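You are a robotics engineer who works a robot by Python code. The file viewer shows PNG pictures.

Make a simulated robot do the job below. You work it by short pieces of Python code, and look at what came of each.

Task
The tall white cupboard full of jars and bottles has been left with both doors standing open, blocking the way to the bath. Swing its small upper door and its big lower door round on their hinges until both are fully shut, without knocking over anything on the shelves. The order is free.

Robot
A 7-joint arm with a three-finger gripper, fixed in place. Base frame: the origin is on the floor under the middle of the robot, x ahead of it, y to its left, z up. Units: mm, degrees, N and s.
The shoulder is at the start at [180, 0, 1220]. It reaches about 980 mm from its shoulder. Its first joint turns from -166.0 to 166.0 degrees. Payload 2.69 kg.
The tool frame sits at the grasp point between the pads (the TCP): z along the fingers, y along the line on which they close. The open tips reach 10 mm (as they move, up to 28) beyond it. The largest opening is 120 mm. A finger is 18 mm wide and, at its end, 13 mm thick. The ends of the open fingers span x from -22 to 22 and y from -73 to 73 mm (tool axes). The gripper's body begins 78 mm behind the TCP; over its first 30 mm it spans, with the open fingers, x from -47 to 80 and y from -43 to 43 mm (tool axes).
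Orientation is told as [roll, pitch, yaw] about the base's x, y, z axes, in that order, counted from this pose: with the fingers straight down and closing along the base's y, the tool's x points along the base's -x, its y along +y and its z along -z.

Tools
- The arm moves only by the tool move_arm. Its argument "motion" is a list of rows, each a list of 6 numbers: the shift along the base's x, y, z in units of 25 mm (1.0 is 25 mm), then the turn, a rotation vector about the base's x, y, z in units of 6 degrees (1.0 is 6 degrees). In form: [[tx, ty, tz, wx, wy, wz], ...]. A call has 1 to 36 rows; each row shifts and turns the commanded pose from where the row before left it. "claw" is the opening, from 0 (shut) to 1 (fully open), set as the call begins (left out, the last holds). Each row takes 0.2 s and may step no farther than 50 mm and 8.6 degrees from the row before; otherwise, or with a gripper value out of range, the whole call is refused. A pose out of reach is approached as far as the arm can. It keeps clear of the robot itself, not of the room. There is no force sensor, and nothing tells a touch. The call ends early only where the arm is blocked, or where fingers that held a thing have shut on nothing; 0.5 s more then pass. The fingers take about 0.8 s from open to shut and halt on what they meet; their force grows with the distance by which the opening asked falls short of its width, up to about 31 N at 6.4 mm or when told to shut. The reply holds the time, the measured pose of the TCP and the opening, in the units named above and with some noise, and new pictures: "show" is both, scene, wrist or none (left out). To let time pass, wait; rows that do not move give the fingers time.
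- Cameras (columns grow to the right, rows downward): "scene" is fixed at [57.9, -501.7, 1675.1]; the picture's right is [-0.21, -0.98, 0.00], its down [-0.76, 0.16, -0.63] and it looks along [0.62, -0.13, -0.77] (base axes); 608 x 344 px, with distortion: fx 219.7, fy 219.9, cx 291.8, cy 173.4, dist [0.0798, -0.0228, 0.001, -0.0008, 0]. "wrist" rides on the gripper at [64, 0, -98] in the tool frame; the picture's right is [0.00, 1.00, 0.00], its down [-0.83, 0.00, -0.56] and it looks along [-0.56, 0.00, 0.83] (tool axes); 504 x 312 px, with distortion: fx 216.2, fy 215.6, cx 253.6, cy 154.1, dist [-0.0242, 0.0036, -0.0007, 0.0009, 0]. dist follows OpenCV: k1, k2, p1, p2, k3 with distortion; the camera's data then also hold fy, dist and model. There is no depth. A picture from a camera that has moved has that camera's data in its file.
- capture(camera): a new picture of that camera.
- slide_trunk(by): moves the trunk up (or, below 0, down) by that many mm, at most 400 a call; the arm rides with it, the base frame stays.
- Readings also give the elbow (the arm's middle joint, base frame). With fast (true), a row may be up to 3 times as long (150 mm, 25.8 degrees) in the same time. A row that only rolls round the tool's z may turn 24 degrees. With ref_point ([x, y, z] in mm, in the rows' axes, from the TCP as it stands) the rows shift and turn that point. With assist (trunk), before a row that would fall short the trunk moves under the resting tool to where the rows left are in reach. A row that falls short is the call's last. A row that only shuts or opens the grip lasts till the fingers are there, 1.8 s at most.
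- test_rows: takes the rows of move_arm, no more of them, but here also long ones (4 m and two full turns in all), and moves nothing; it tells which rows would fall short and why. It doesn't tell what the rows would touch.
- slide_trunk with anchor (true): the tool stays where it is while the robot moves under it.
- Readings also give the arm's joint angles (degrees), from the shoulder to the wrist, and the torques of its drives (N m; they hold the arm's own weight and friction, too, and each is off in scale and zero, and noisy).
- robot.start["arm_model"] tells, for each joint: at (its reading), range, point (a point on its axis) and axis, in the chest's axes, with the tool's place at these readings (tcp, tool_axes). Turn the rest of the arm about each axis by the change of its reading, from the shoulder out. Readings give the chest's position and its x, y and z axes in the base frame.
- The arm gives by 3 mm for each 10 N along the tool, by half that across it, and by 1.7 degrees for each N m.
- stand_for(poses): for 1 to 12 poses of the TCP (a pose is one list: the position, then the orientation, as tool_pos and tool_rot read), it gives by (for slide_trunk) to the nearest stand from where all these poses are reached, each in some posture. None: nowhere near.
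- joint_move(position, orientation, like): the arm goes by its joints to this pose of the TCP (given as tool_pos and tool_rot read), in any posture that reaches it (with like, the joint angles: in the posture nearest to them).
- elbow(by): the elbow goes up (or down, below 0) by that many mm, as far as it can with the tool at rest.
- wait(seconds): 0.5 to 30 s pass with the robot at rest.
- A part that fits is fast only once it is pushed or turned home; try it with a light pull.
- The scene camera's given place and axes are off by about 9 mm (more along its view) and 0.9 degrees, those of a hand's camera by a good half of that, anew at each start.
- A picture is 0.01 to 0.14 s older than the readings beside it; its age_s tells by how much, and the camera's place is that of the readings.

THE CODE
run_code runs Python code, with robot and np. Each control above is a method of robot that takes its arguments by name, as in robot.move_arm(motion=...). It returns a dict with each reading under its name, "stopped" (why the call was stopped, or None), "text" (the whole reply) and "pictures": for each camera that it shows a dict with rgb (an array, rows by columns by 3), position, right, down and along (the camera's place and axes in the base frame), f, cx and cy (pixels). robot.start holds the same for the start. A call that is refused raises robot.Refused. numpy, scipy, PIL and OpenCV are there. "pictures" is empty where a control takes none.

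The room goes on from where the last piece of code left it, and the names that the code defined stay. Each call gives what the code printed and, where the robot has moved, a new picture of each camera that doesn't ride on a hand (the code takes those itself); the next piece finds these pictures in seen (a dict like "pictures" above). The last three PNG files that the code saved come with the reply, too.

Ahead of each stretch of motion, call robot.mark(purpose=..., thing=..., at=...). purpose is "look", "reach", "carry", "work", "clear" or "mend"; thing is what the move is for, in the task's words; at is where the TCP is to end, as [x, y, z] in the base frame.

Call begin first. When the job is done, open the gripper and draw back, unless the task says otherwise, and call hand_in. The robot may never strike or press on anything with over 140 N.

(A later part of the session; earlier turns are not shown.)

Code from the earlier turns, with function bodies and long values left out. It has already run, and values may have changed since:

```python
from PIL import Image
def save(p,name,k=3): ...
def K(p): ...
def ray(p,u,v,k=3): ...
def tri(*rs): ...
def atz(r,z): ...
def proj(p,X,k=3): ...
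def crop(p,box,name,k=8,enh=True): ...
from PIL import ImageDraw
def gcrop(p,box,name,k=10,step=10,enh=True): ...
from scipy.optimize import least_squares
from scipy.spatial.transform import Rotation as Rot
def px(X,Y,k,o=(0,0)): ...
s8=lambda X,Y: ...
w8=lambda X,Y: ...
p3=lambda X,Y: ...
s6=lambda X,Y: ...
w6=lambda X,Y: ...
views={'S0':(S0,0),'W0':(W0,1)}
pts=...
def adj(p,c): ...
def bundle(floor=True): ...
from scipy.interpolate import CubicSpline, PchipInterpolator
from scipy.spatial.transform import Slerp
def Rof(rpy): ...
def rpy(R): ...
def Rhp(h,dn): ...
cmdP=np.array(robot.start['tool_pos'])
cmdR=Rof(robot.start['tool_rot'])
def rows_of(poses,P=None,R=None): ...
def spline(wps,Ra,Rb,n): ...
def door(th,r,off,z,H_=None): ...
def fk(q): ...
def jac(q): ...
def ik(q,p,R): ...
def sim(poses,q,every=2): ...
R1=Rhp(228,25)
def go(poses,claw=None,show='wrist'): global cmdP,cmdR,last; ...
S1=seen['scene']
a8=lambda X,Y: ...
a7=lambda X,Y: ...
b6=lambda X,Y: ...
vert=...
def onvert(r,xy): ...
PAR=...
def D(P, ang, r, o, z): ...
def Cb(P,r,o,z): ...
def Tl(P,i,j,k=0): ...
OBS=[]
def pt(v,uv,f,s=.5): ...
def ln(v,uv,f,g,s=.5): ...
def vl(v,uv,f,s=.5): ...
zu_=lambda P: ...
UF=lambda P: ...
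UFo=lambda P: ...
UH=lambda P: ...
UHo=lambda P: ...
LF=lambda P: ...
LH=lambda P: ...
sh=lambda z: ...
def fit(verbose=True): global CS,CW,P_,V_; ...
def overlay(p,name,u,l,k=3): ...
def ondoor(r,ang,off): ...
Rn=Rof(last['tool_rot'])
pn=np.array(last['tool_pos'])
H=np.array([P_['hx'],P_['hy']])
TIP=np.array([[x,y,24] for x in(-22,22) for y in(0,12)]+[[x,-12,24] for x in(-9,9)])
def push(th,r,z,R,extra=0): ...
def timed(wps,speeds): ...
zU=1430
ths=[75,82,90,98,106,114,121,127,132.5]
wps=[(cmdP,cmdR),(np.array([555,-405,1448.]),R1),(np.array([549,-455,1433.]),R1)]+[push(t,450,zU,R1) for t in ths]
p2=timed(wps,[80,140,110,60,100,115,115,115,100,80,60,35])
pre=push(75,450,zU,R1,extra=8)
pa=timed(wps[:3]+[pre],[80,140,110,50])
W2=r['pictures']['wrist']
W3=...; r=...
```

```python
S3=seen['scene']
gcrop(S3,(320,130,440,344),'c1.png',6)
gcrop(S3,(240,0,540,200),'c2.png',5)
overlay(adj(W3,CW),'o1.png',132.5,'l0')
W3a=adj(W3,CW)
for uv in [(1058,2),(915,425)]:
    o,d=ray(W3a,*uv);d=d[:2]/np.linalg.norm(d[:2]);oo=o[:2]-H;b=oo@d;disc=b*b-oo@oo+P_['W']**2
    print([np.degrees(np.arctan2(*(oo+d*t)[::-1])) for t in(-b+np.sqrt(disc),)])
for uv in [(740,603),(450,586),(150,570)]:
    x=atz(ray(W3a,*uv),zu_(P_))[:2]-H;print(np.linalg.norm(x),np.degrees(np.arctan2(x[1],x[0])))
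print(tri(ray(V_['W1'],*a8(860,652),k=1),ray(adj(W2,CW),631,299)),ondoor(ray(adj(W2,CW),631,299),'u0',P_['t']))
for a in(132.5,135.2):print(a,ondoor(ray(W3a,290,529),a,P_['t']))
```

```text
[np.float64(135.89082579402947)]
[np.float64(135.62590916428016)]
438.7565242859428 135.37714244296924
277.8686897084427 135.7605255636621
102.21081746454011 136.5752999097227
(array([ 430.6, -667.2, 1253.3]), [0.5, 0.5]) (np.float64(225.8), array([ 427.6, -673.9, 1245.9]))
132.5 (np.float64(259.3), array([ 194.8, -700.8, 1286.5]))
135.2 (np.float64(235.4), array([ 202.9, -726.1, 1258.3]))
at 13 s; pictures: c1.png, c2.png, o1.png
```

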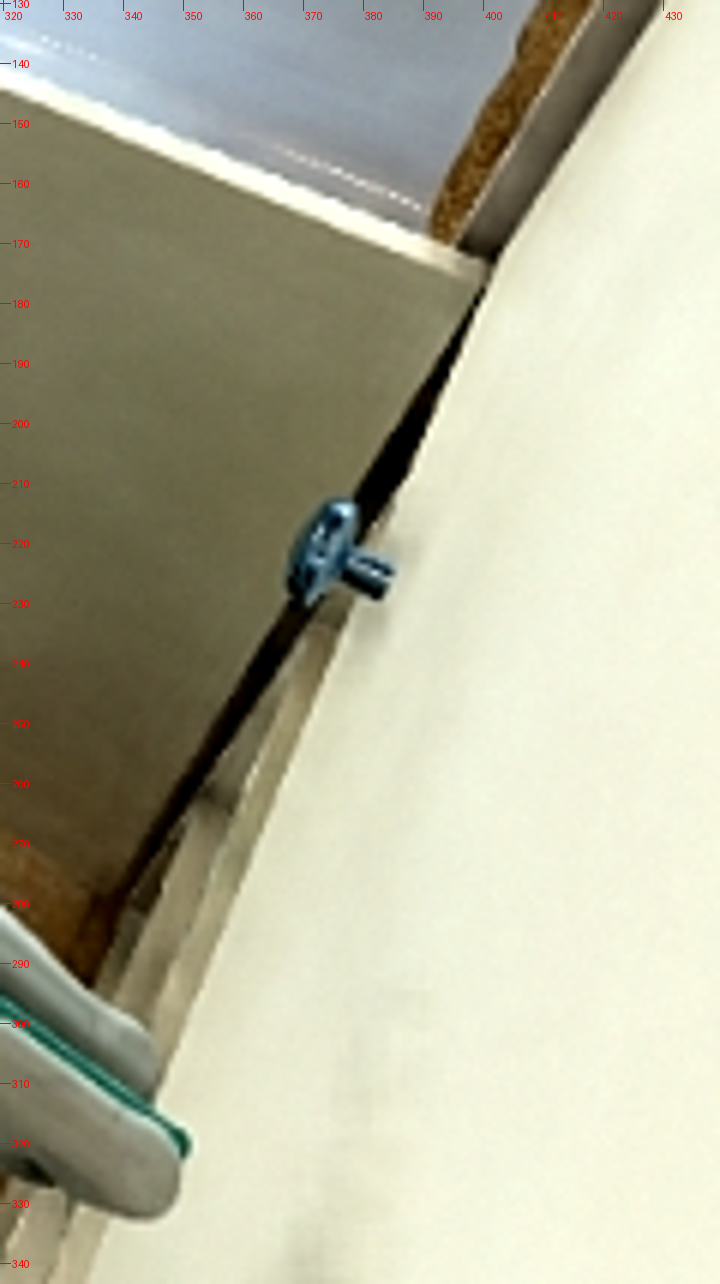

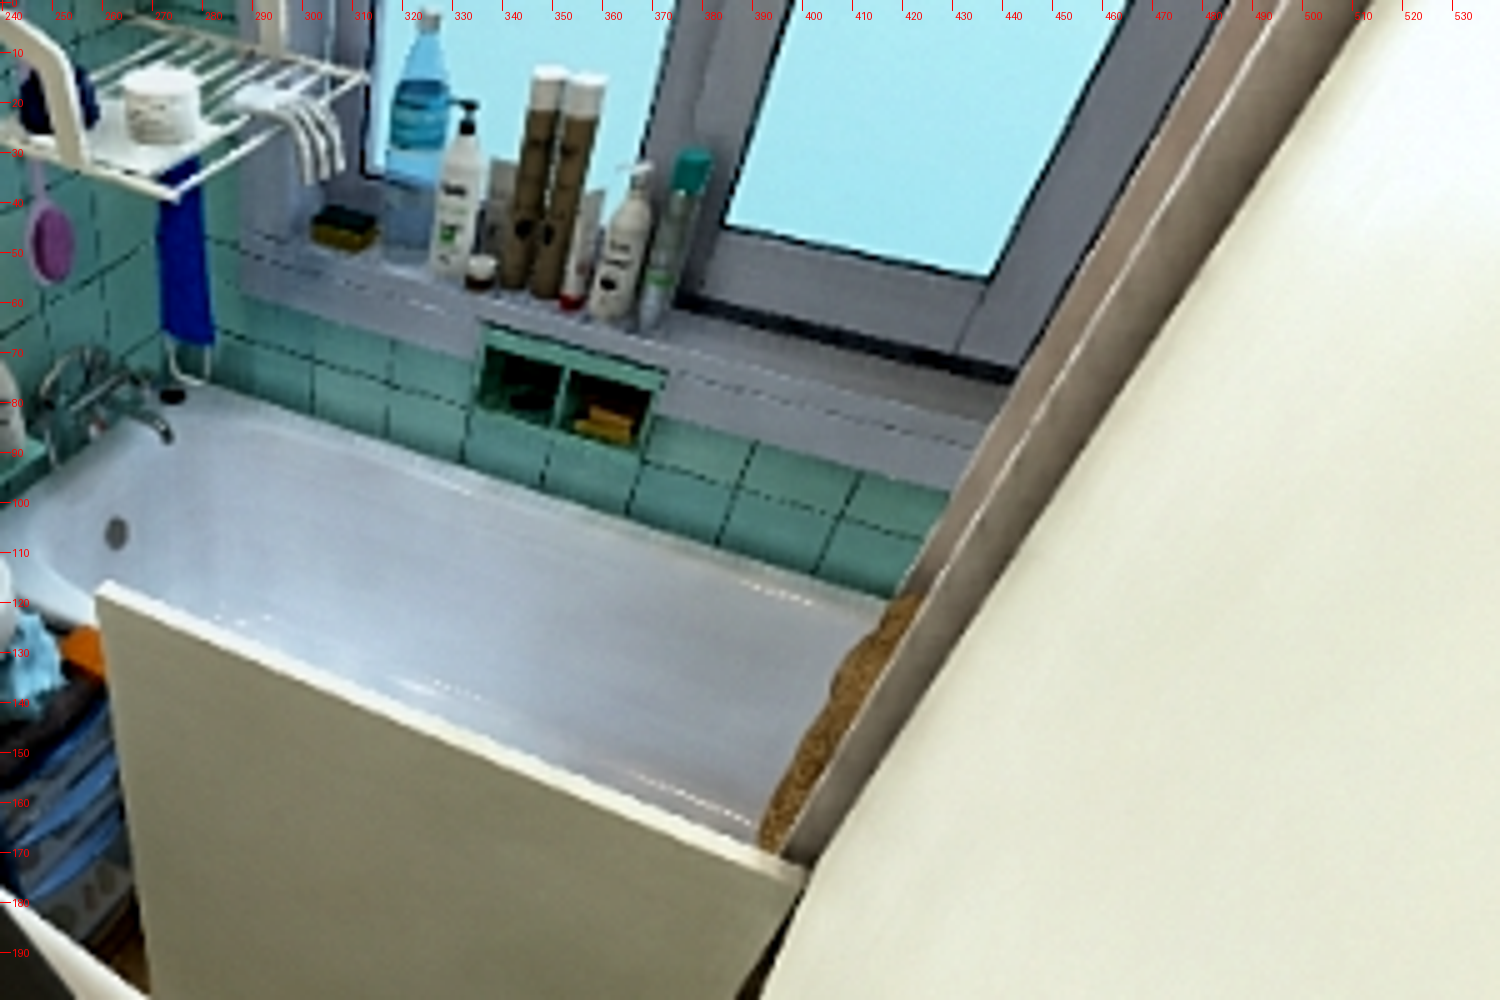

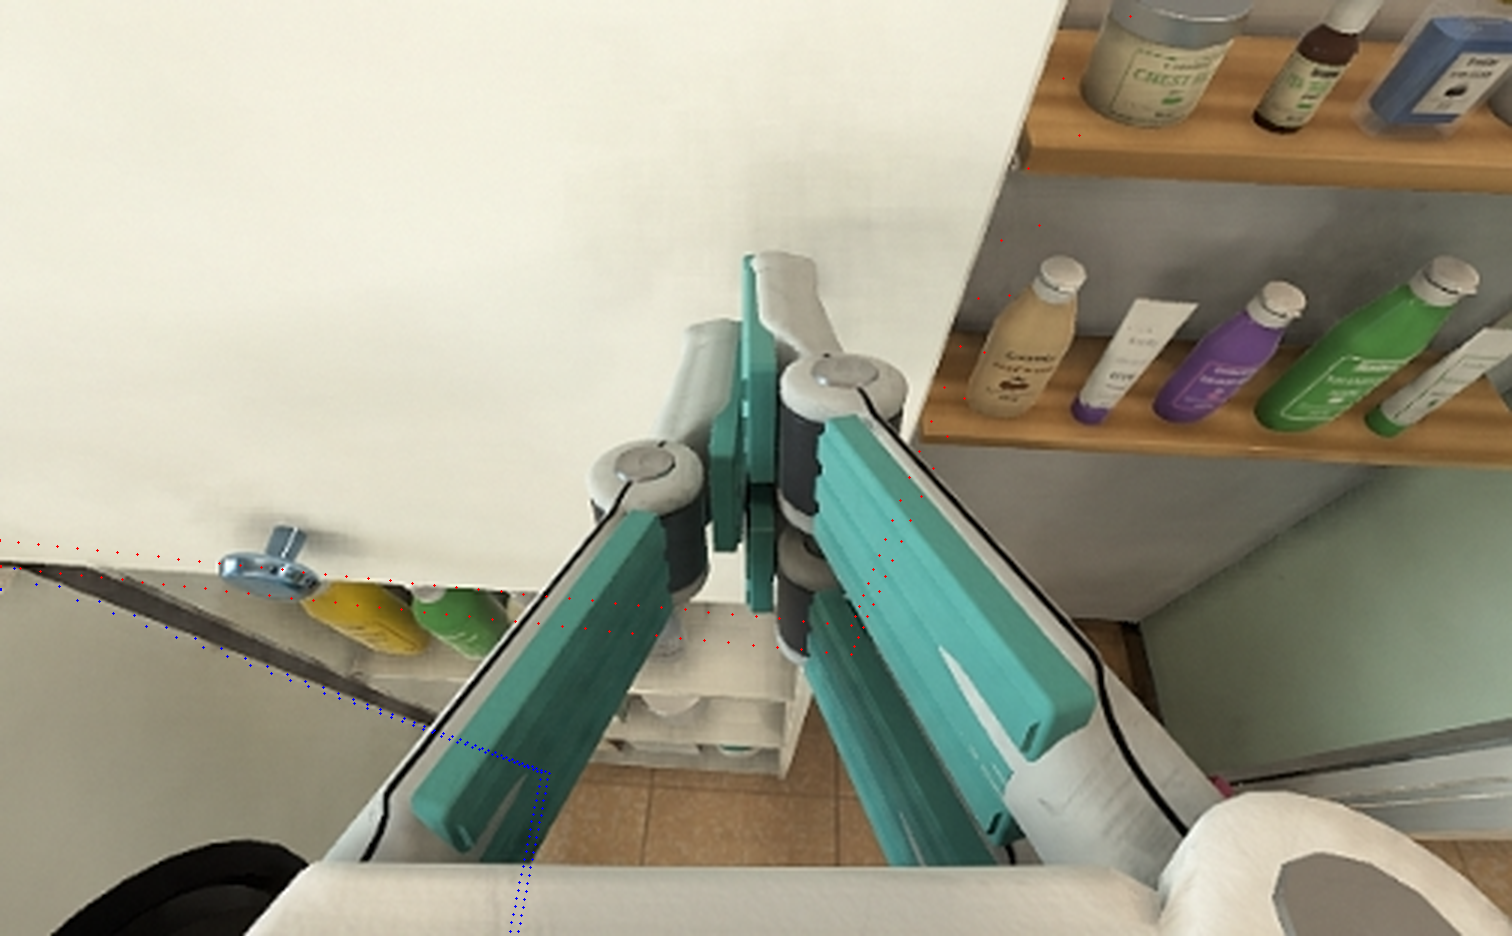

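```python
views.update(W2=(W2,1),W3=(W3,1),S3=(S3,0))
PAR.update(u1=(134,5),kr=(235,30),kz=(1255,30))
e6=lambda X,Y:px(X,Y,6,(320,130)); e5=lambda X,Y:px(X,Y,5,(240,0))
U1F=lambda P:D(P,'u1',P['W'],P['t'],zu_(P));U1H=lambda P:D(P,'u1',0,P['t'],zu_(P))
vl('W3',p3(1062,2),U1F,.8);vl('W3',p3(919,425),U1F,.8)
for uv in [(740,603),(450,586),(150,570),(20,563)]: ln('W3',p3(*uv),U1F,U1H)
for uv in [(90,1280),(405,480)]: ln('S3',e6(*uv),U1F,U1H)
vl('S3',e6(660,3),U1H);vl('S3',e5(1375,3),U1H)
pt('S3',e5(96,595),lambda P:D(P,'l0',P['W'],0,P['zt']));pt('S3',e5(106,580),lambda P:D(P,'l0',P['W'],P['t'],P['zt']),1)
pt('S3',e6(482,285),lambda P:D(P,'l0',0,0,P['zt']),.8)
vl('W3',p3(20,567),LH);vl('W3',p3(425,724),LH)
pt('W1',a8(860,652),lambda P:D(P,'u0',P['kr'],P['t'],P['kz']));pt('W2',p3(631,299),lambda P:D(P,'u0',P['kr'],P['t'],P['kz']))
pt('W3',p3(290,531),lambda P:D(P,'u1',P['kr'],P['t'],P['kz']),.8);pt('S3',e6(387,583),lambda P:D(P,'u1',P['kr'],P['t'],P['kz']))
vl('W2',p3(1510,172),UFo,.8);vl('W2',p3(1510,214),UF,.8);vl('W2',p3(1070,605),UF,.8);vl('W2',p3(490,3),UHo)
pt('W2',p3(771,813),lambda P:Tl(P,0,0))
pt('W3',p3(652,787),lambda P:Tl(P,0,-1),1);pt('W3',p3(837,796),lambda P:Tl(P,1,-1),1)
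vl('W3',p3(797,675),lambda P:Cb(P,P['W']-P['ts'],0,0),1)
fit()
H=np.array([P_['hx'],P_['hy']])
```

```text
cost 33.3 {'hx': (370.6, 1.9), 'hy': (-893.9, 3.3), 'phi': (135.2, 0.2), 'W': (500.5, 1.5), 't': (15.4, 0.3), 'a': (0.2, 0.7), 'b': (-15.2, 0.8), 'zb': (73.1, 9.3), 'zt': (1177.3, 2.6), 'gap': (5.9, 1.4), 'u0': (75.3, 0.1), 'l0': (45.2, 0.2), 'ts': (16.9, 1.5), 'cg': (1.4, 1.0), 'L': (25.0, 10.0), 'zs1': (1190.0, 2.9), 'zs0': (1462.8, 2.8), 'sb': (4.3, 1.4), 'tx': (499.8, 2.6), 'ty': (-454.3, 3.5), 'T': (392.3, 1.3), 'T2': (89.6, 3.1), 'u1': (135.3, 0.2), 'kr': (230.1, 2.1), 'kz': (1249.6, 2.9)}
[-0.78, 0.13, 0.16, 4.69, 4.93, -0.16, -0.26, -0.16, 0.06, 4.06, 3.39, 5.86]
[-1.   0.6  0.6 -0.4  0.1 -0.1 -0.6 -0.4 -0.2  0.  -0.3 -0.4 -0.2 -0.4
  0.  -0.6 -0.8 -1.6  0.6 -0.1  0.9 -0.3  0.  -0.2  0.1  0.6  0.1 -0.7
 -0.8 -0.3  1.1  1.3  0.1  0.1 -0.2  0.1 -0.2 -0.1  0.5 -0.6  0.4  0.4
  0.9 -0.3  0.4  0.1 -0.3  0.2 -1.2  1.9  0.7  1.4  0.8 -1.   0.4  1.1
  0.1  0.3 -0.3  0.6  0.3  0.4 -0.3  0.3 -1.   0.5  0.2  0.3  0.6  0.2
  0.2  0.2 -2.4 -0.1  0.4  0.3 -0.6 -0.3  0.1  0.4 -0.1 -0.3 -0.2 -0.8
  0.7 -0.9  1.4 -0.9  0.6  0.1 -0.2  0.3  0.1 -0.5  0.8 -0.9 -1.2  0.1
  0.1  0.3  0.4  0.3  0.4  0.4 -0.1  0.5  0.1 -0.1  0.1  0.3 -0.1  0.9
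 -2.2  3.   0.  -0.3 -0.1  0.  -0.2  0.2  0.4 -0.8]
shut plane -376.16142249415105 2.218282989799579
at 13 s; pictures: none, as the robot has not moved
```

```python
def box(x,y,z,n=5): return np.array([[a,b,c] for a in np.linspace(*x,n) for b in np.linspace(*y,2) for c in np.linspace(*z,n)])
G=[]
for sgn,xr in((1,(-22,22)),(-1,(-9,9))):
    for z in np.arange(-78,24.1,2):
        y=np.interp(z,[-78,-32,-24,-16,-10,24],[42,22,21,17,13,12])
        G+=[[x,sgn*yy,z] for x in np.linspace(*xr,5) for yy in(y,max(y-13,0))]
G=np.r_[np.array(G),box((-47,80),(-45,45),(-160,-78),9)]
def clear(p,R,th,z0=None,z1=None):
    z0=P_['zb'] if z0 is None else z0;z1=P_['zt'] if z1 is None else z1
    Q=G@R.T+p;t=np.radians(th);q=Q[:,:2]-H
    L=np.c_[q@[np.cos(t),np.sin(t)],q@[np.sin(t),-np.cos(t)],Q[:,2]]
    lo=np.array([0,-15.3,z0]);hi=np.array([P_['W'],0.2,z1]);d=np.maximum(lo-L,L-hi)
    return (np.linalg.norm(np.maximum(d,0),axis=1)+np.minimum(d.max(1),0)).min()
def contact(th,r,z,R,extra=0):
    for off in np.arange(80,-20,-.5):
        if clear(door(th,r,off,z),R,th)<=0.2: return door(th,r,off+extra,z),R
zL=1120
hd=lambda th:np.interp(th,[45,80,135],[252,245,232]);rr=lambda th:np.interp(th,[45,70,100,135],[484,478,465,452])
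thl=[45.2,52,60,68,76,85,95,105,114,122,128,133.5]
arc=[contact(t,rr(t),zL,Rhp(hd(t),25)) for t in thl]
for t,a in zip(thl,arc): print(t,a[0],(a[0]-door(t,0,0,zL))@(door(t,0,1,0)-door(t,0,0,0)))
preL=contact(45.2,484,zL,Rhp(252,25),extra=12)
wr=[(cmdP,cmdR),(np.array([290,-492,1360.]),Rhp(235,25)),(np.array([540,-455,1240.]),Rhp(246,25)),(np.array([700,-462,1160.]),Rhp(254,25)),(np.array([756,-515,1128.]),Rhp(255,25)),preL]
pc=timed(wr,[100,220,220,160,100,50])
print(len(pc),[round(clear(p,R,45.2)) for p,R in pc])
pd=timed([preL]+arc[1:],[45,95,120,130,130,130,130,125,110,85,60,30]);print(len(pd))
print(robot.test_rows(motion=rows_of(pc+arc[1:]))['text'])
sim(pc+pd,last['joint angles']);
```

```text
45.2 [ 740.  -578.7 1120. ] 39.99999999999848
52 [ 693.5 -534.1 1120. ] 33.00000000001413
60 [ 634.2 -491.3 1120. ] 26.99999999999497
68 [ 571.2 -458.9 1120. ] 22.999999999994447
76 [ 504.  -437.2 1120. ] 18.999999999977042
85 [ 434.1 -426.1 1120. ] 22.500000000002277
95 [ 357.3 -426.1 1120. ] 27.499999999998153
105 [ 280.7 -438.5 1120. ] 31.0000000000069
114 [ 213.3 -460.6 1120. ] 32.49999999998076
122 [ 156.9 -488.7 1120. ] 33.49999999998221
128 [ 117.1 -515.  1120. ] 33.49999999998553
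133.5 [  82.7 -543.2 1120. ] 32.50000000001556
27 [452, 440, 426, 410, 392, 372, 349, 324, 297, 271, 241, 212, 182, 154, 127, 101, 74, 50, 31, 18, 13, 15, 20, 18, 16, 11, 7]
39
Traceback (most recent call last):
  File "code15", line 28, in <module>
    print(robot.test_rows(motion=rows_of(pc+arc[1:]))['text'])
          ~~~~~~~~~~~~~~~^^^^^^^^^^^^^^^^^^^^^^^^^^^^
Refused: the rows must be a list of 1 to 36 entries
at 13 s; pictures: none, as the robot has not moved
```

```python
print(robot.test_rows(motion=rows_of(pc[::2]+arc[1:]))['text'])
sim(pc+pd,last['joint angles']);
```

```text
every row is in reach
1 [ 130.4 -528.1 1416.8] q [ 58.   0. -18. 112. -75.  49. -82.] el [ 190.  -39. 1611.] wr [ 269. -366. 1516.] 0.0
3 [ 181.2 -515.7 1400.1] q [ 54.   1. -15. 114. -76.  54. -77.] el [ 196.  -40. 1611.] wr [ 315. -349. 1500.] 0.0
5 [ 244.  -501.4 1377.9] q [ 50.   3. -10. 116. -76.  58. -71.] el [ 211.  -48. 1609.] wr [ 371. -330. 1477.] 0.0
7 [ 319.8 -486.6 1347.4] q [ 45.   7.  -6. 115. -76.  63. -64.] el [ 241.  -66. 1603.] wr [ 438. -309. 1447.] 0.0
9 [ 397.4 -474.5 1311.6] q [ 40.  14.  -2. 113. -75.  66. -59.] el [ 282.  -88. 1590.] wr [ 505. -290. 1411.] 0.0
11 [ 474.5 -464.  1273.2] q [ 35.  22.   1. 108. -75.  69. -55.] el [ 332. -108. 1567.] wr [ 571. -274. 1373.] 0.0
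13 [ 551.7 -453.3 1234.1] q [ 31.  31.   3. 100. -75.  71. -53.] el [ 383. -122. 1534.] wr [ 636. -258. 1334.] 0.0
15 [ 623.  -446.8 1198.7] q [ 28.  40.   4.  91. -76.  72. -53.] el [ 430. -131. 1495.] wr [ 695. -246. 1298.] 0.0
17 [ 685.2 -456.2 1167.5] q [ 27.  49.   5.  79. -76.  72. -56.] el [ 468. -142. 1448.] wr [ 747. -252. 1267.] 0.0
19 [ 734.7 -483.8 1141.7] q [ 27.  59.   5.  63. -76.  72. -63.] el [ 499. -158. 1390.] wr [ 792. -278. 1241.] 0.0
21 [ 756.7 -517.6 1127.3] q [ 28.  66.   5.  50. -76.  72. -69.] el [ 512. -175. 1343.] wr [ 812. -312. 1227.] 0.0
23 [ 757.1 -549.5 1122.2] q [ 30.  72.   6.  38. -75.  73. -75.] el [ 515. -191. 1305.] wr [ 818. -345. 1222.] 0.0
25 [ 751.5 -576.1 1120.5] q [ 32.  77.   6.  29. -74.  74. -81.] el [ 515. -203. 1273.] wr [ 816. -373. 1220.] 0.0
27 [ 741.9 -580.3 1120. ] q [ 32.  75.   6.  32. -74.  73. -79.] el [ 510. -206. 1284.] wr [ 808. -378. 1219.] 0.0
29 [ 725.7 -564.  1120. ] q [ 32.  69.   5.  46. -75.  72. -71.] el [ 503. -200. 1327.] wr [ 794. -362. 1219.] 0.0
31 [ 704.3 -543.6 1120. ] q [ 32.  63.   4.  58. -76.  71. -64.] el [ 494. -191. 1364.] wr [ 774. -342. 1219.] 0.0
33 [ 675.6 -519.6 1120. ] q [ 31.  57.   3.  70. -77.  70. -57.] el [ 482. -180. 1399.] wr [ 748. -319. 1219.] 0.0
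35 [ 640.1 -495.  1120. ] q [ 31.  52.   3.  82. -78.  69. -51.] el [ 468. -168. 1430.] wr [ 716. -296. 1219.] 0.0
37 [ 598.4 -471.4 1120. ] q [ 30.  47.   2.  93. -79.  68. -44.] el [ 451. -157. 1459.] wr [ 678. -273. 1219.] 0.0
39 [ 552.1 -451.5 1120. ] q [ 30.  42.   1. 103. -80.  67. -38.] el [ 433. -147. 1484.] wr [ 636. -255. 1219.] 0.0
41 [ 503.3 -437.  1120. ] q [ 31.  38.   0. 113. -83.  66. -32.] el [ 414. -140. 1504.] wr [ 591. -242. 1219.] 0.0
43 [ 453.2 -428.1 1120. ] q [ 32.  35.  -1. 121. -85.  64. -27.] el [ 396. -136. 1520.] wr [ 546. -236. 1219.] 0.0
45 [ 402.4 -424.6 1120. ] q [ 34.  32.  -3. 128. -89.  62. -23.] el [ 378. -136. 1532.] wr [ 500. -235. 1219.] 0.0
47 [ 351.6 -426.6 1120. ] q [ 37.  30.  -5. 134. -94.  60. -18.] el [ 360. -139. 1541.] wr [ 454. -239. 1219.] 0.0
49 [ 302.  -433.8 1120. ] q [  41.   28.   -8.  138. -100.   58.  -14.] el [ 343. -147. 1547.] wr [ 410. -249. 1219.] 0.0
51 [ 255.  -445.6 1120. ] q [  45.   27.  -11.  141. -107.   56.  -11.] el [ 326. -157. 1550.] wr [ 367. -264. 1220.] 0.0
53 [ 212.8 -460.8 1120. ] q [  50.   27.  -14.  142. -114.   54.   -9.] el [ 311. -170. 1550.] wr [ 329. -282. 1220.] 0.0
55 [ 176.8 -477.7 1120. ] q [  54.   28.  -16.  141. -120.   52.   -7.] el [ 297. -183. 1549.] wr [ 297. -301. 1220.] 0.0
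57 [ 147.3 -494.5 1120. ] q [  58.   29.  -18.  139. -125.   50.   -7.] el [ 286. -194. 1546.] wr [ 271. -320. 1220.] 0.0
59 [ 124.1 -509.9 1120. ] q [  61.   30.  -19.  137. -128.   49.   -6.] el [ 277. -205. 1542.] wr [ 250. -338. 1220.] 0.0
61 [ 106.2 -523.5 1120. ] q [  64.   31.  -20.  135. -130.   47.   -6.] el [ 270. -213. 1538.] wr [ 234. -353. 1220.] 0.0
63 [  92.8 -534.6 1120. ] q [  66.   31.  -21.  133. -131.   46.   -6.] el [ 265. -220. 1535.] wr [ 222. -365. 1220.] 0.0
65 [  82.7 -543.2 1120. ] q [  67.   32.  -21.  132. -132.   45.   -6.] el [ 261. -225. 1532.] wr [ 213. -374. 1220.] 0.0
at 13 s; pictures: scene
```

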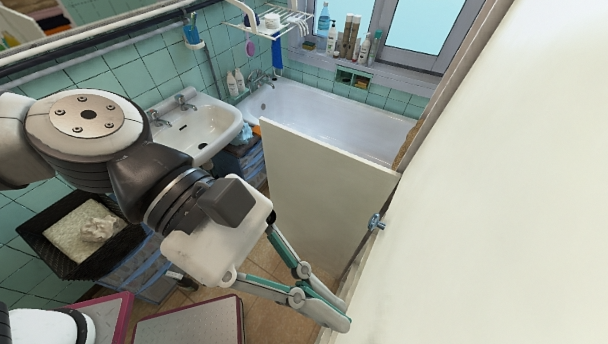

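```python
hd=lambda th:np.interp(th,[45,75,110,135],[252,243,227,226]);rr=lambda th:np.interp(th,[45,60,75,100,135],[501,494,484,466,452])
thl=[45.2,52,60,68,76,85,95,105,114,122,128,133]
arc=[contact(t,rr(t),zL,Rhp(hd(t),25)) for t in thl]
preL=contact(45.2,500,zL,Rhp(252,25),extra=14)
wr=[(cmdP,cmdR),(np.array([290,-492,1360.]),Rhp(235,25)),(np.array([540,-455,1240.]),Rhp(245,25)),(np.array([695,-456,1160.]),Rhp(251,25)),(np.array([750,-500,1130.]),Rhp(252,25)),preL]
pc=timed(wr,[100,220,220,160,100,50])
cl=[round(clear(p,R,45.2)) for p,R in pc];print(len(pc),cl,preL[0])
t=robot.test_rows(motion=rows_of(pc[::2]+arc[1:]))['text'];print(t)
if min(cl)>=10 and 'every row' in t:
    robot.mark(purpose='reach',thing='big lower door',at=[float(v) for v in preL[0]])
    r=go(pc);W4=r['pictures']['wrist'];overlay(adj(W4,CW),'w4.png','phi','l0')
```

```text
26 [452, 440, 426, 410, 392, 372, 348, 322, 296, 268, 240, 210, 181, 153, 127, 102, 76, 53, 36, 24, 15, 9, 13, 16, 12, 11] [ 749.2 -565.2 1120. ]
every row is in reach
at 13 s; pictures: scene
```

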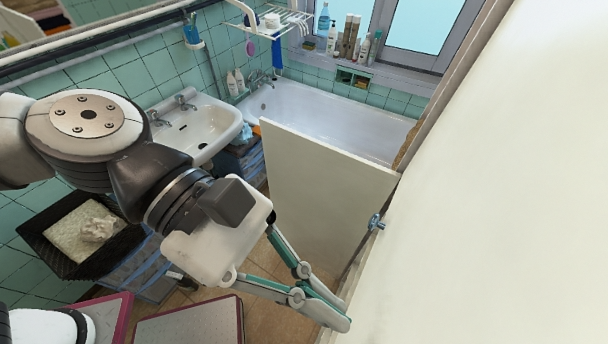

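```python
wr[3]=(np.array([700,-452,1160.]),Rhp(251,25));wr[4]=(np.array([760,-500,1130.]),Rhp(252,25))
pc=timed(wr,[100,220,220,160,100,50])
cl=[round(clear(p,R,45.2)) for p,R in pc];print(len(pc),cl,preL[0])
t=robot.test_rows(motion=rows_of(pc[::2]+arc[1:]))['text'];print(t)
if min(cl)>=10 and 'every row' in t:
    robot.mark(purpose='reach',thing='big lower door',at=[float(v) for v in preL[0]])
    r=go(pc);W4=r['pictures']['wrist'];overlay(adj(W4,CW),'w4.png','phi','l0')
```

```text
27 [452, 440, 427, 411, 394, 375, 352, 327, 301, 274, 246, 217, 188, 161, 136, 113, 88, 65, 47, 33, 26, 22, 17, 19, 20, 14, 11] [ 749.2 -565.2 1120. ]
every row is in reach
time: 19.3
tool_pos: [750.6, -564.9, 1119.3]
tool_rot: [0.2, 65.1, 72.2]
gripper_width: 0.0
joint angles: [30.8, 75.0, 5.2, 32.1, -73.4, 74.4, -78.4]
joint torques: [0.17, -35.23, 0.29, -10.39, -1.37, 0.29, -0.12]
elbow: [514.0, -194.5, 1282.8]
joints allow a turn about the tool's z of: [250.0, -90.0]
trunk travel left (down, up): [-516.0, 70.0]
chest position: [180.4, -0.1, 1219.4]
chest axes: [[1.0, -0.0001, -0.0007], [0.0001, 1.0, 0.0006], [0.0007, -0.0006, 1.0]]
stopped None
err [ 1.4  0.3 -0.7]
at 19 s; pictures: scene, w4.png
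```

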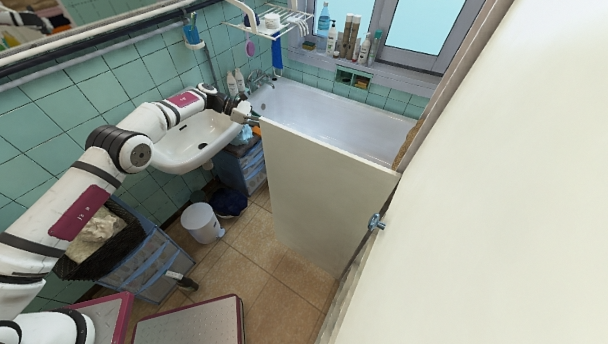

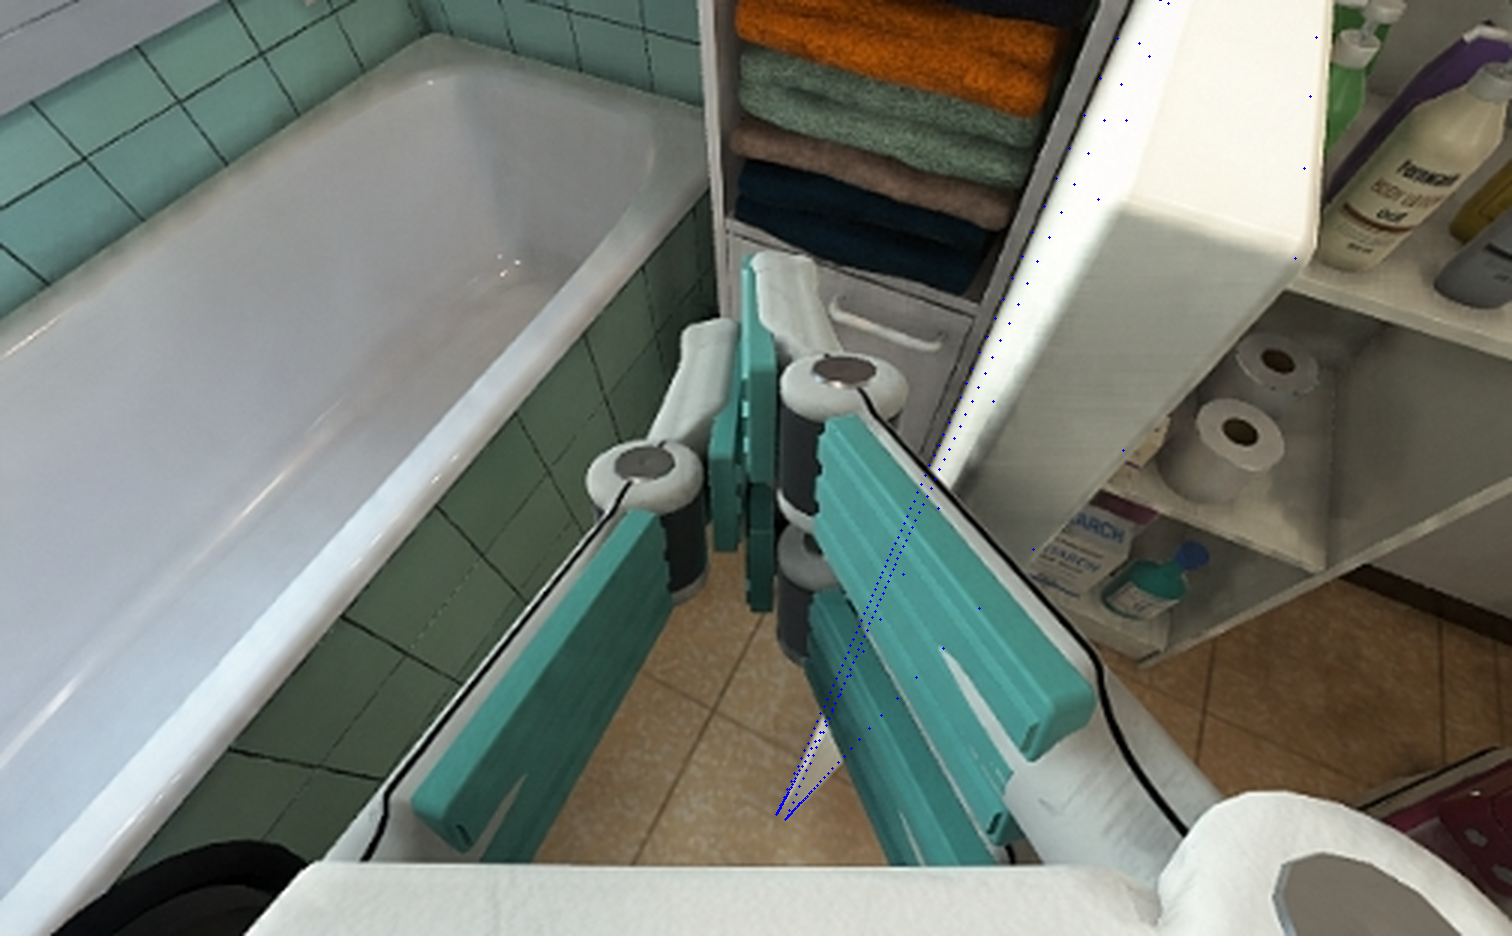

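```python
pd=timed([preL]+arc[1:],[50,110,140,145,145,145,145,135,115,90,62,30]);print(len(pd))
sim(pd,last['joint angles'],6)
robot.mark(purpose='work',thing='big lower door',at=[float(v) for v in pd[-1][0]])
r=go(pd);W5=r['pictures']['wrist'];overlay(adj(W5,CW),'w5.png','phi','phi')
```

```text
35
5 [ 676.1 -501.5 1120. ] q [ 29.  57.   3.  71. -76.  71. -56.] el [ 485. -170. 1403.] wr [ 752. -302. 1219.] 0.0
11 [ 527.9 -434.6 1120. ] q [ 29.  41.   1. 107. -78.  68. -36.] el [ 429. -140. 1491.] wr [ 624. -244. 1219.] 0.0
17 [ 358.8 -423.5 1120. ] q [ 36.  32.  -5. 128. -83.  63. -22.] el [ 373. -142. 1533.] wr [ 485. -251. 1219.] 0.0
23 [ 209.6 -461.5 1120. ] q [ 48.  29. -14. 136. -98.  55. -16.] el [ 324. -174. 1542.] wr [ 356. -306. 1219.] 0.0
29 [ 119.3 -513.1 1120. ] q [  59.   31.  -20.  133. -114.   48.  -12.] el [ 289. -209. 1535.] wr [ 267. -359. 1220.] 0.0
time: 26.6
tool_pos: [84.9, -539.7, 1119.3]
tool_rot: [-0.2, 64.9, 45.9]
gripper_width: 0.0
joint angles: [67.1, 32.2, -17.9, 129.3, -119.1, 46.1, -13.4]
joint torques: [0.83, -20.89, -1.13, -5.47, -0.31, 1.37, -0.02]
elbow: [264.5, -224.2, 1531.7]
joints allow a turn about the tool's z of: [200.0, -220.0]
trunk travel left (down, up): [-516.0, 70.0]
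chest position: [180.5, -0.3, 1218.4]
chest axes: [[1.0, 0.0, -0.0002], [0.0, 1.0, 0.0007], [0.0002, -0.0007, 1.0]]
stopped None
err [-0.3  1.2 -0.7]
at 27 s; pictures: scene, w5.png
```

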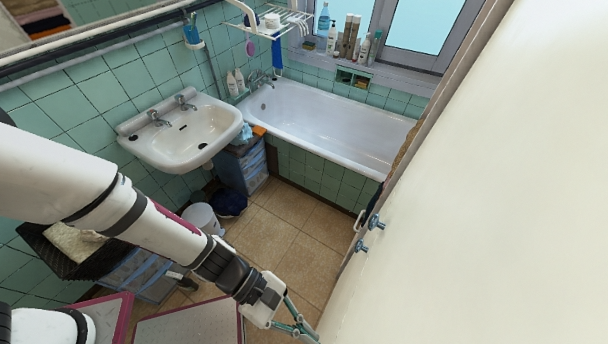

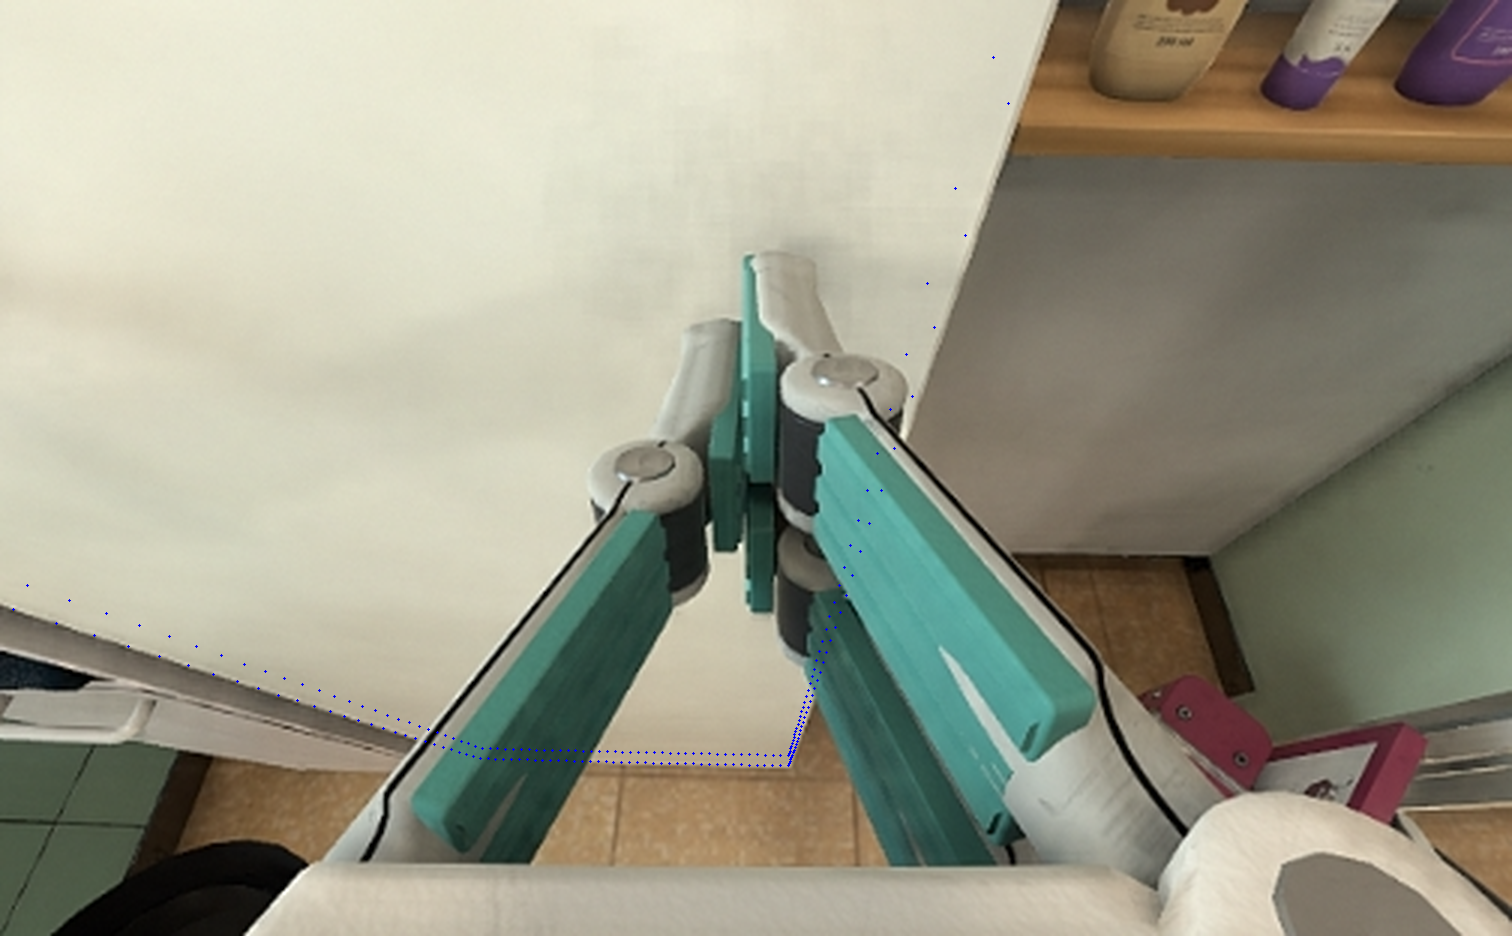

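```python
S5=seen['scene']
fr=[robot.capture(camera='scene')['pictures']['scene']['rgb'].astype(float) for _ in range(4)]
S5m=dict(S5);S5m['rgb']=np.mean(fr,0)
gcrop(S5m,(290,160,420,344),'c1.png',7)
a=S5m['rgb'][160:344,290:420].mean(2);lo,hi=np.percentile(a[:,60:],20),a.max()
Image.fromarray(np.clip((a-130)/(hi-130)*255,0,255).astype(np.uint8)).resize((910,1288),Image.BICUBIC).save('c2.png')
def edge(p,row,c0,c1):
    g=p['rgb'][row,c0:c1].astype(float).mean(1);d=np.abs(np.diff(g));i=d.argmax();w=d[max(i-1,0):i+2];return c0+.5+(w*np.arange(max(i-1,0),max(i-1,0)+len(w))).sum()/w.sum()
for nm,Wp in(('upper',W3),('lower',W5)):
    q=adj(Wp,CW);out=[]
    for row in(3,20,40,70,90,110,130):
        c=int(353.5-row*.337);u=edge(Wp,row,c-5,c+5)
        o,d=ray(q,u,row,k=1);d=d[:2]/np.linalg.norm(d[:2]);oo=o[:2]-H;b=oo@d;t=-b+np.sqrt(b*b-oo@oo+P_['W']**2)
        out.append(round(float(np.degrees(np.arctan2(*(oo+d*t)[::-1]))),2))
    print(nm,out)
```

```text
upper [135.19, 135.22, 135.3, 135.24, 135.27, 135.28, 135.25]
lower [134.41, 134.43, 134.41, 134.37, 134.41, 134.41, 134.36]
at 27 s; pictures: c1.png, c2.png
```

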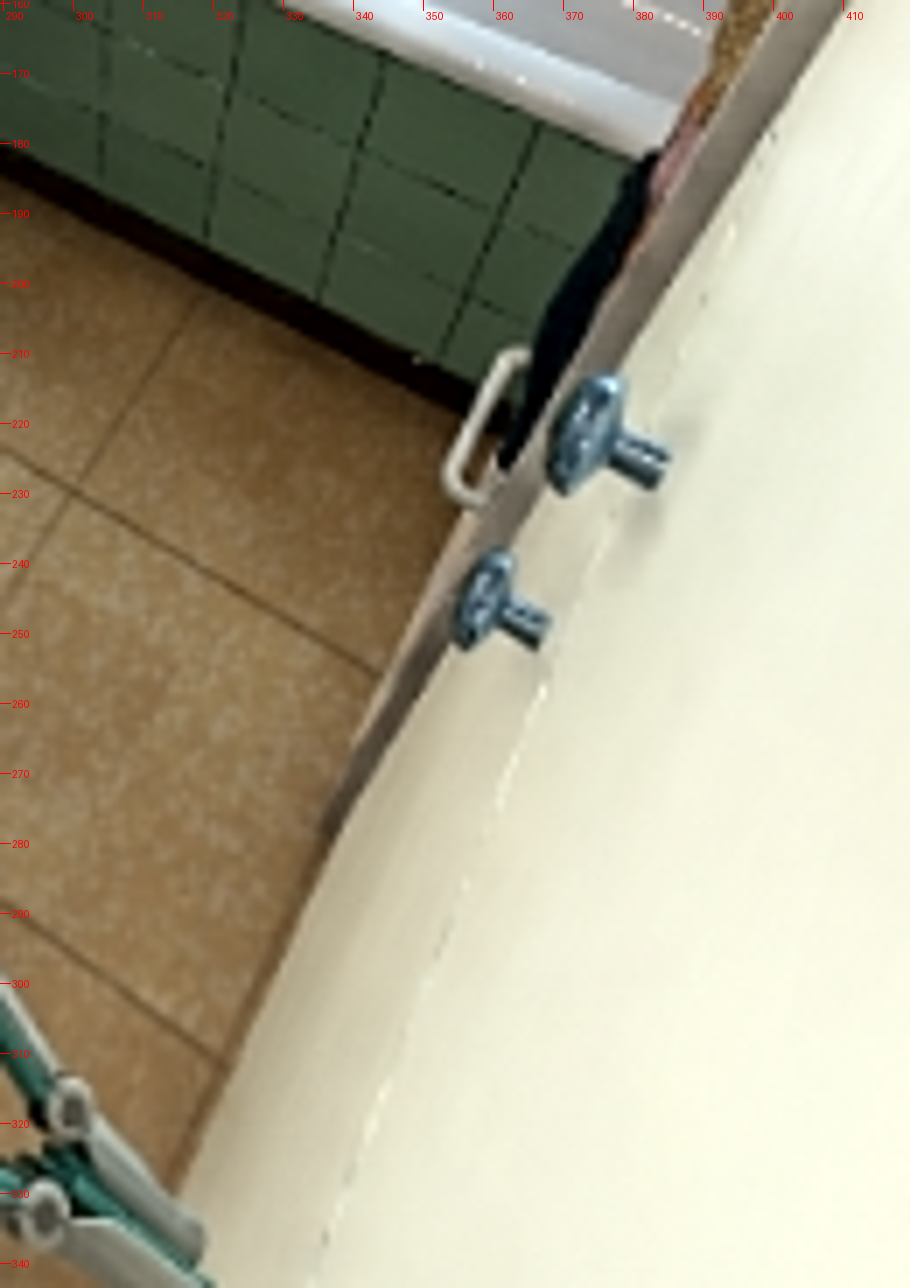

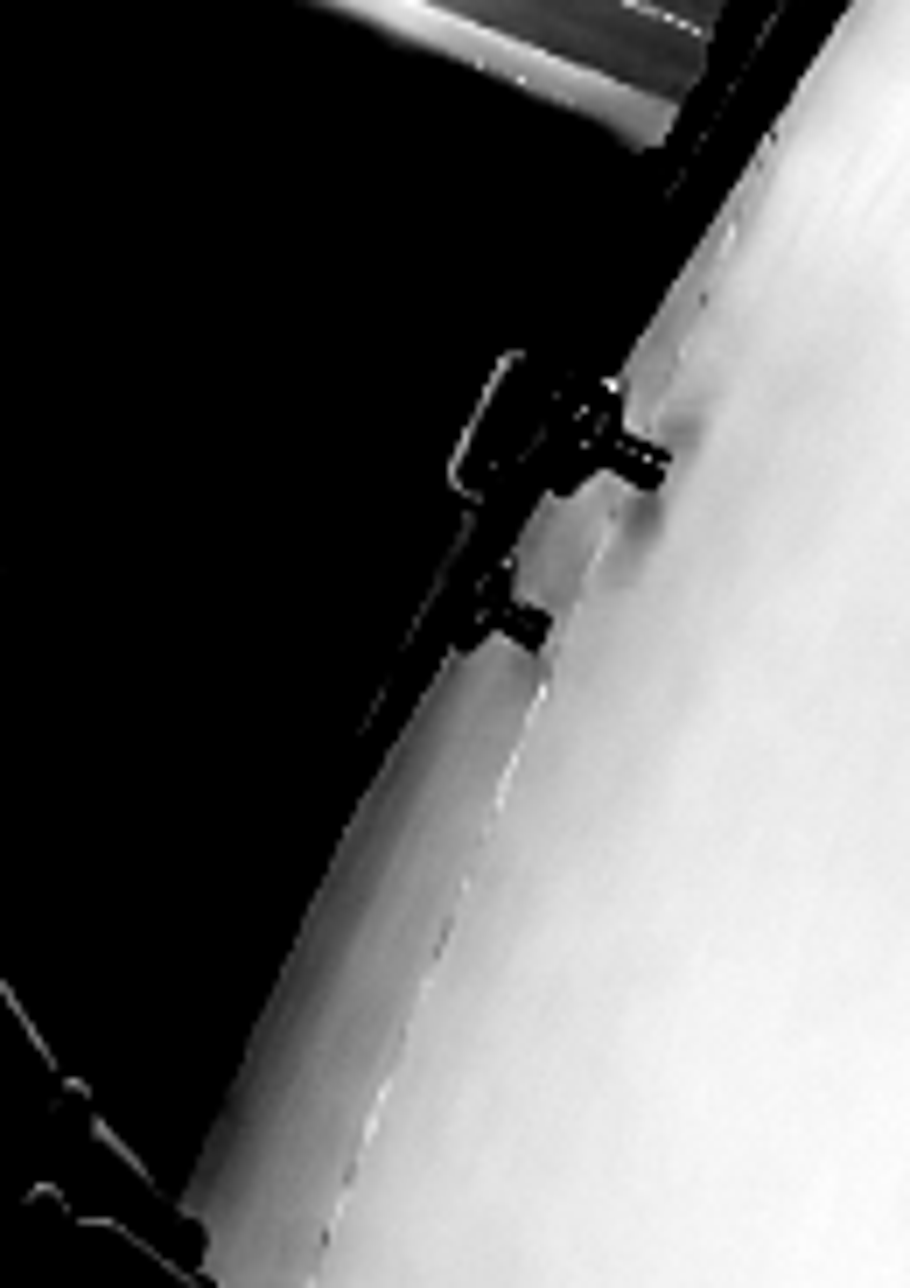

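```python
for k in range(6):
    Wp=robot.capture(camera='wrist')['pictures']['wrist'];q=adj(Wp,CW);out=[]
    for row in(20,70,110):
        c=int(353.5-row*.337);u=edge(Wp,row,c-5,c+5)
        o,d=ray(q,u,row,k=1);d=d[:2]/np.linalg.norm(d[:2]);oo=o[:2]-H;b=oo@d;t=-b+np.sqrt(b*b-oo@oo+P_['W']**2)
        out.append((round(u,1),round(float(np.degrees(np.arctan2(*(oo+d*t)[::-1]))),2)))
    print(Wp['position'],np.ravel(out).tolist())
Sx=V_['S3'];g=S5m['rgb'].mean(2);g3=S3['rgb'].astype(float).mean(2)
for row in(258,272,300,320,340):
    def col(a,z):
        uv=proj(Sx,[D(P_,a,r_,P_['t'],z) for r_ in range(100,500,10)],1);return round(float(np.interp(row,uv[:,1],uv[:,0])),1)
    c=int(col('u1',zu_(P_)));print(row,'upper edge',col('u1',zu_(P_)),'lower if flush',col('u1',P_['zt']),'if 0.85 open',col(P_['u1']-.85,P_['zt']),c-5,np.round(g[row,c-5:c+4]))
```

```text
[ 126.  -493.5 1219.8] [345.4, 134.43, 328.5, 134.36, 314.3, 134.4]
[ 126.  -493.5 1219.8] [345.4, 134.43, 328.5, 134.36, 314.3, 134.41]
[ 126.  -493.5 1219.8] [345.4, 134.42, 328.5, 134.36, 314.3, 134.41]
[ 126.  -493.5 1219.8] [345.4, 134.43, 328.5, 134.36, 314.3, 134.41]
[ 126.  -493.5 1219.8] [345.4, 134.43, 328.5, 134.36, 314.2, 134.41]
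[ 126.  -493.5 1219.8] [345.4, 134.43, 328.5, 134.36, 314.3, 134.4]
258 upper edge 367.4 lower if flush 367.0 if 0.85 open 364.7 362 [173. 172. 172. 172. 169. 209. 184. 191. 191.]
272 upper edge 361.8 lower if flush 361.5 if 0.85 open 358.8 356 [180. 182. 183. 183. 185. 200. 199. 192. 194.]
300 upper edge 350.9 lower if flush 350.5 if 0.85 open 347.1 345 [180. 180. 182. 185. 187. 196. 200. 195. 195.]
320 upper edge 343.2 lower if flush 342.8 if 0.85 open 338.8 338 [179. 182. 186. 184. 198. 206. 192. 195. 197.]
340 upper edge 335.5 lower if flush 335.1 if 0.85 open 330.6 330 [175. 177. 180. 181. 182. 183. 191. 191. 193.]
at 27 s; pictures: none, as the robot has not moved
```

```python
end=np.array([195,-440,1210.])
pe=timed([(cmdP,cmdR),((cmdP+end)/2,cmdR),(end,cmdR)],[90,180,70])
t=robot.test_rows(motion=rows_of(pe))['text'];print(t)
if 'every row' in t:
    robot.mark(purpose='clear',thing='big lower door',at=end.tolist())
    r=go(pe,claw=1);W6=r['pictures']['wrist'];overlay(adj(W6,CW),'w6.png','phi','phi')
    save(robot.capture(camera='scene')['pictures']['scene'],'s6.png')
```

```text
every row is in reach
time: 29.1
tool_pos: [194.8, -440.2, 1210.0]
tool_rot: [-0.4, 64.8, 45.7]
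gripper_width: 119.8
joint angles: [49.2, 12.7, -12.3, 137.6, -90.0, 57.5, -33.3]
joint torques: [0.71, -14.18, 0.24, -6.88, -0.66, 1.19, -0.17]
elbow: [257.5, -98.5, 1590.9]
joints allow a turn about the tool's z of: [200.0, -140.0]
trunk travel left (down, up): [-516.0, 70.0]
chest position: [180.6, 0.1, 1218.4]
chest axes: [[1.0, 0.0, -0.0002], [0.0, 1.0, 0.0004], [0.0002, -0.0004, 1.0]]
stopped None
err [-0.2 -0.2  0. ]
at 29 s; pictures: scene, w6.png, s6.png
```

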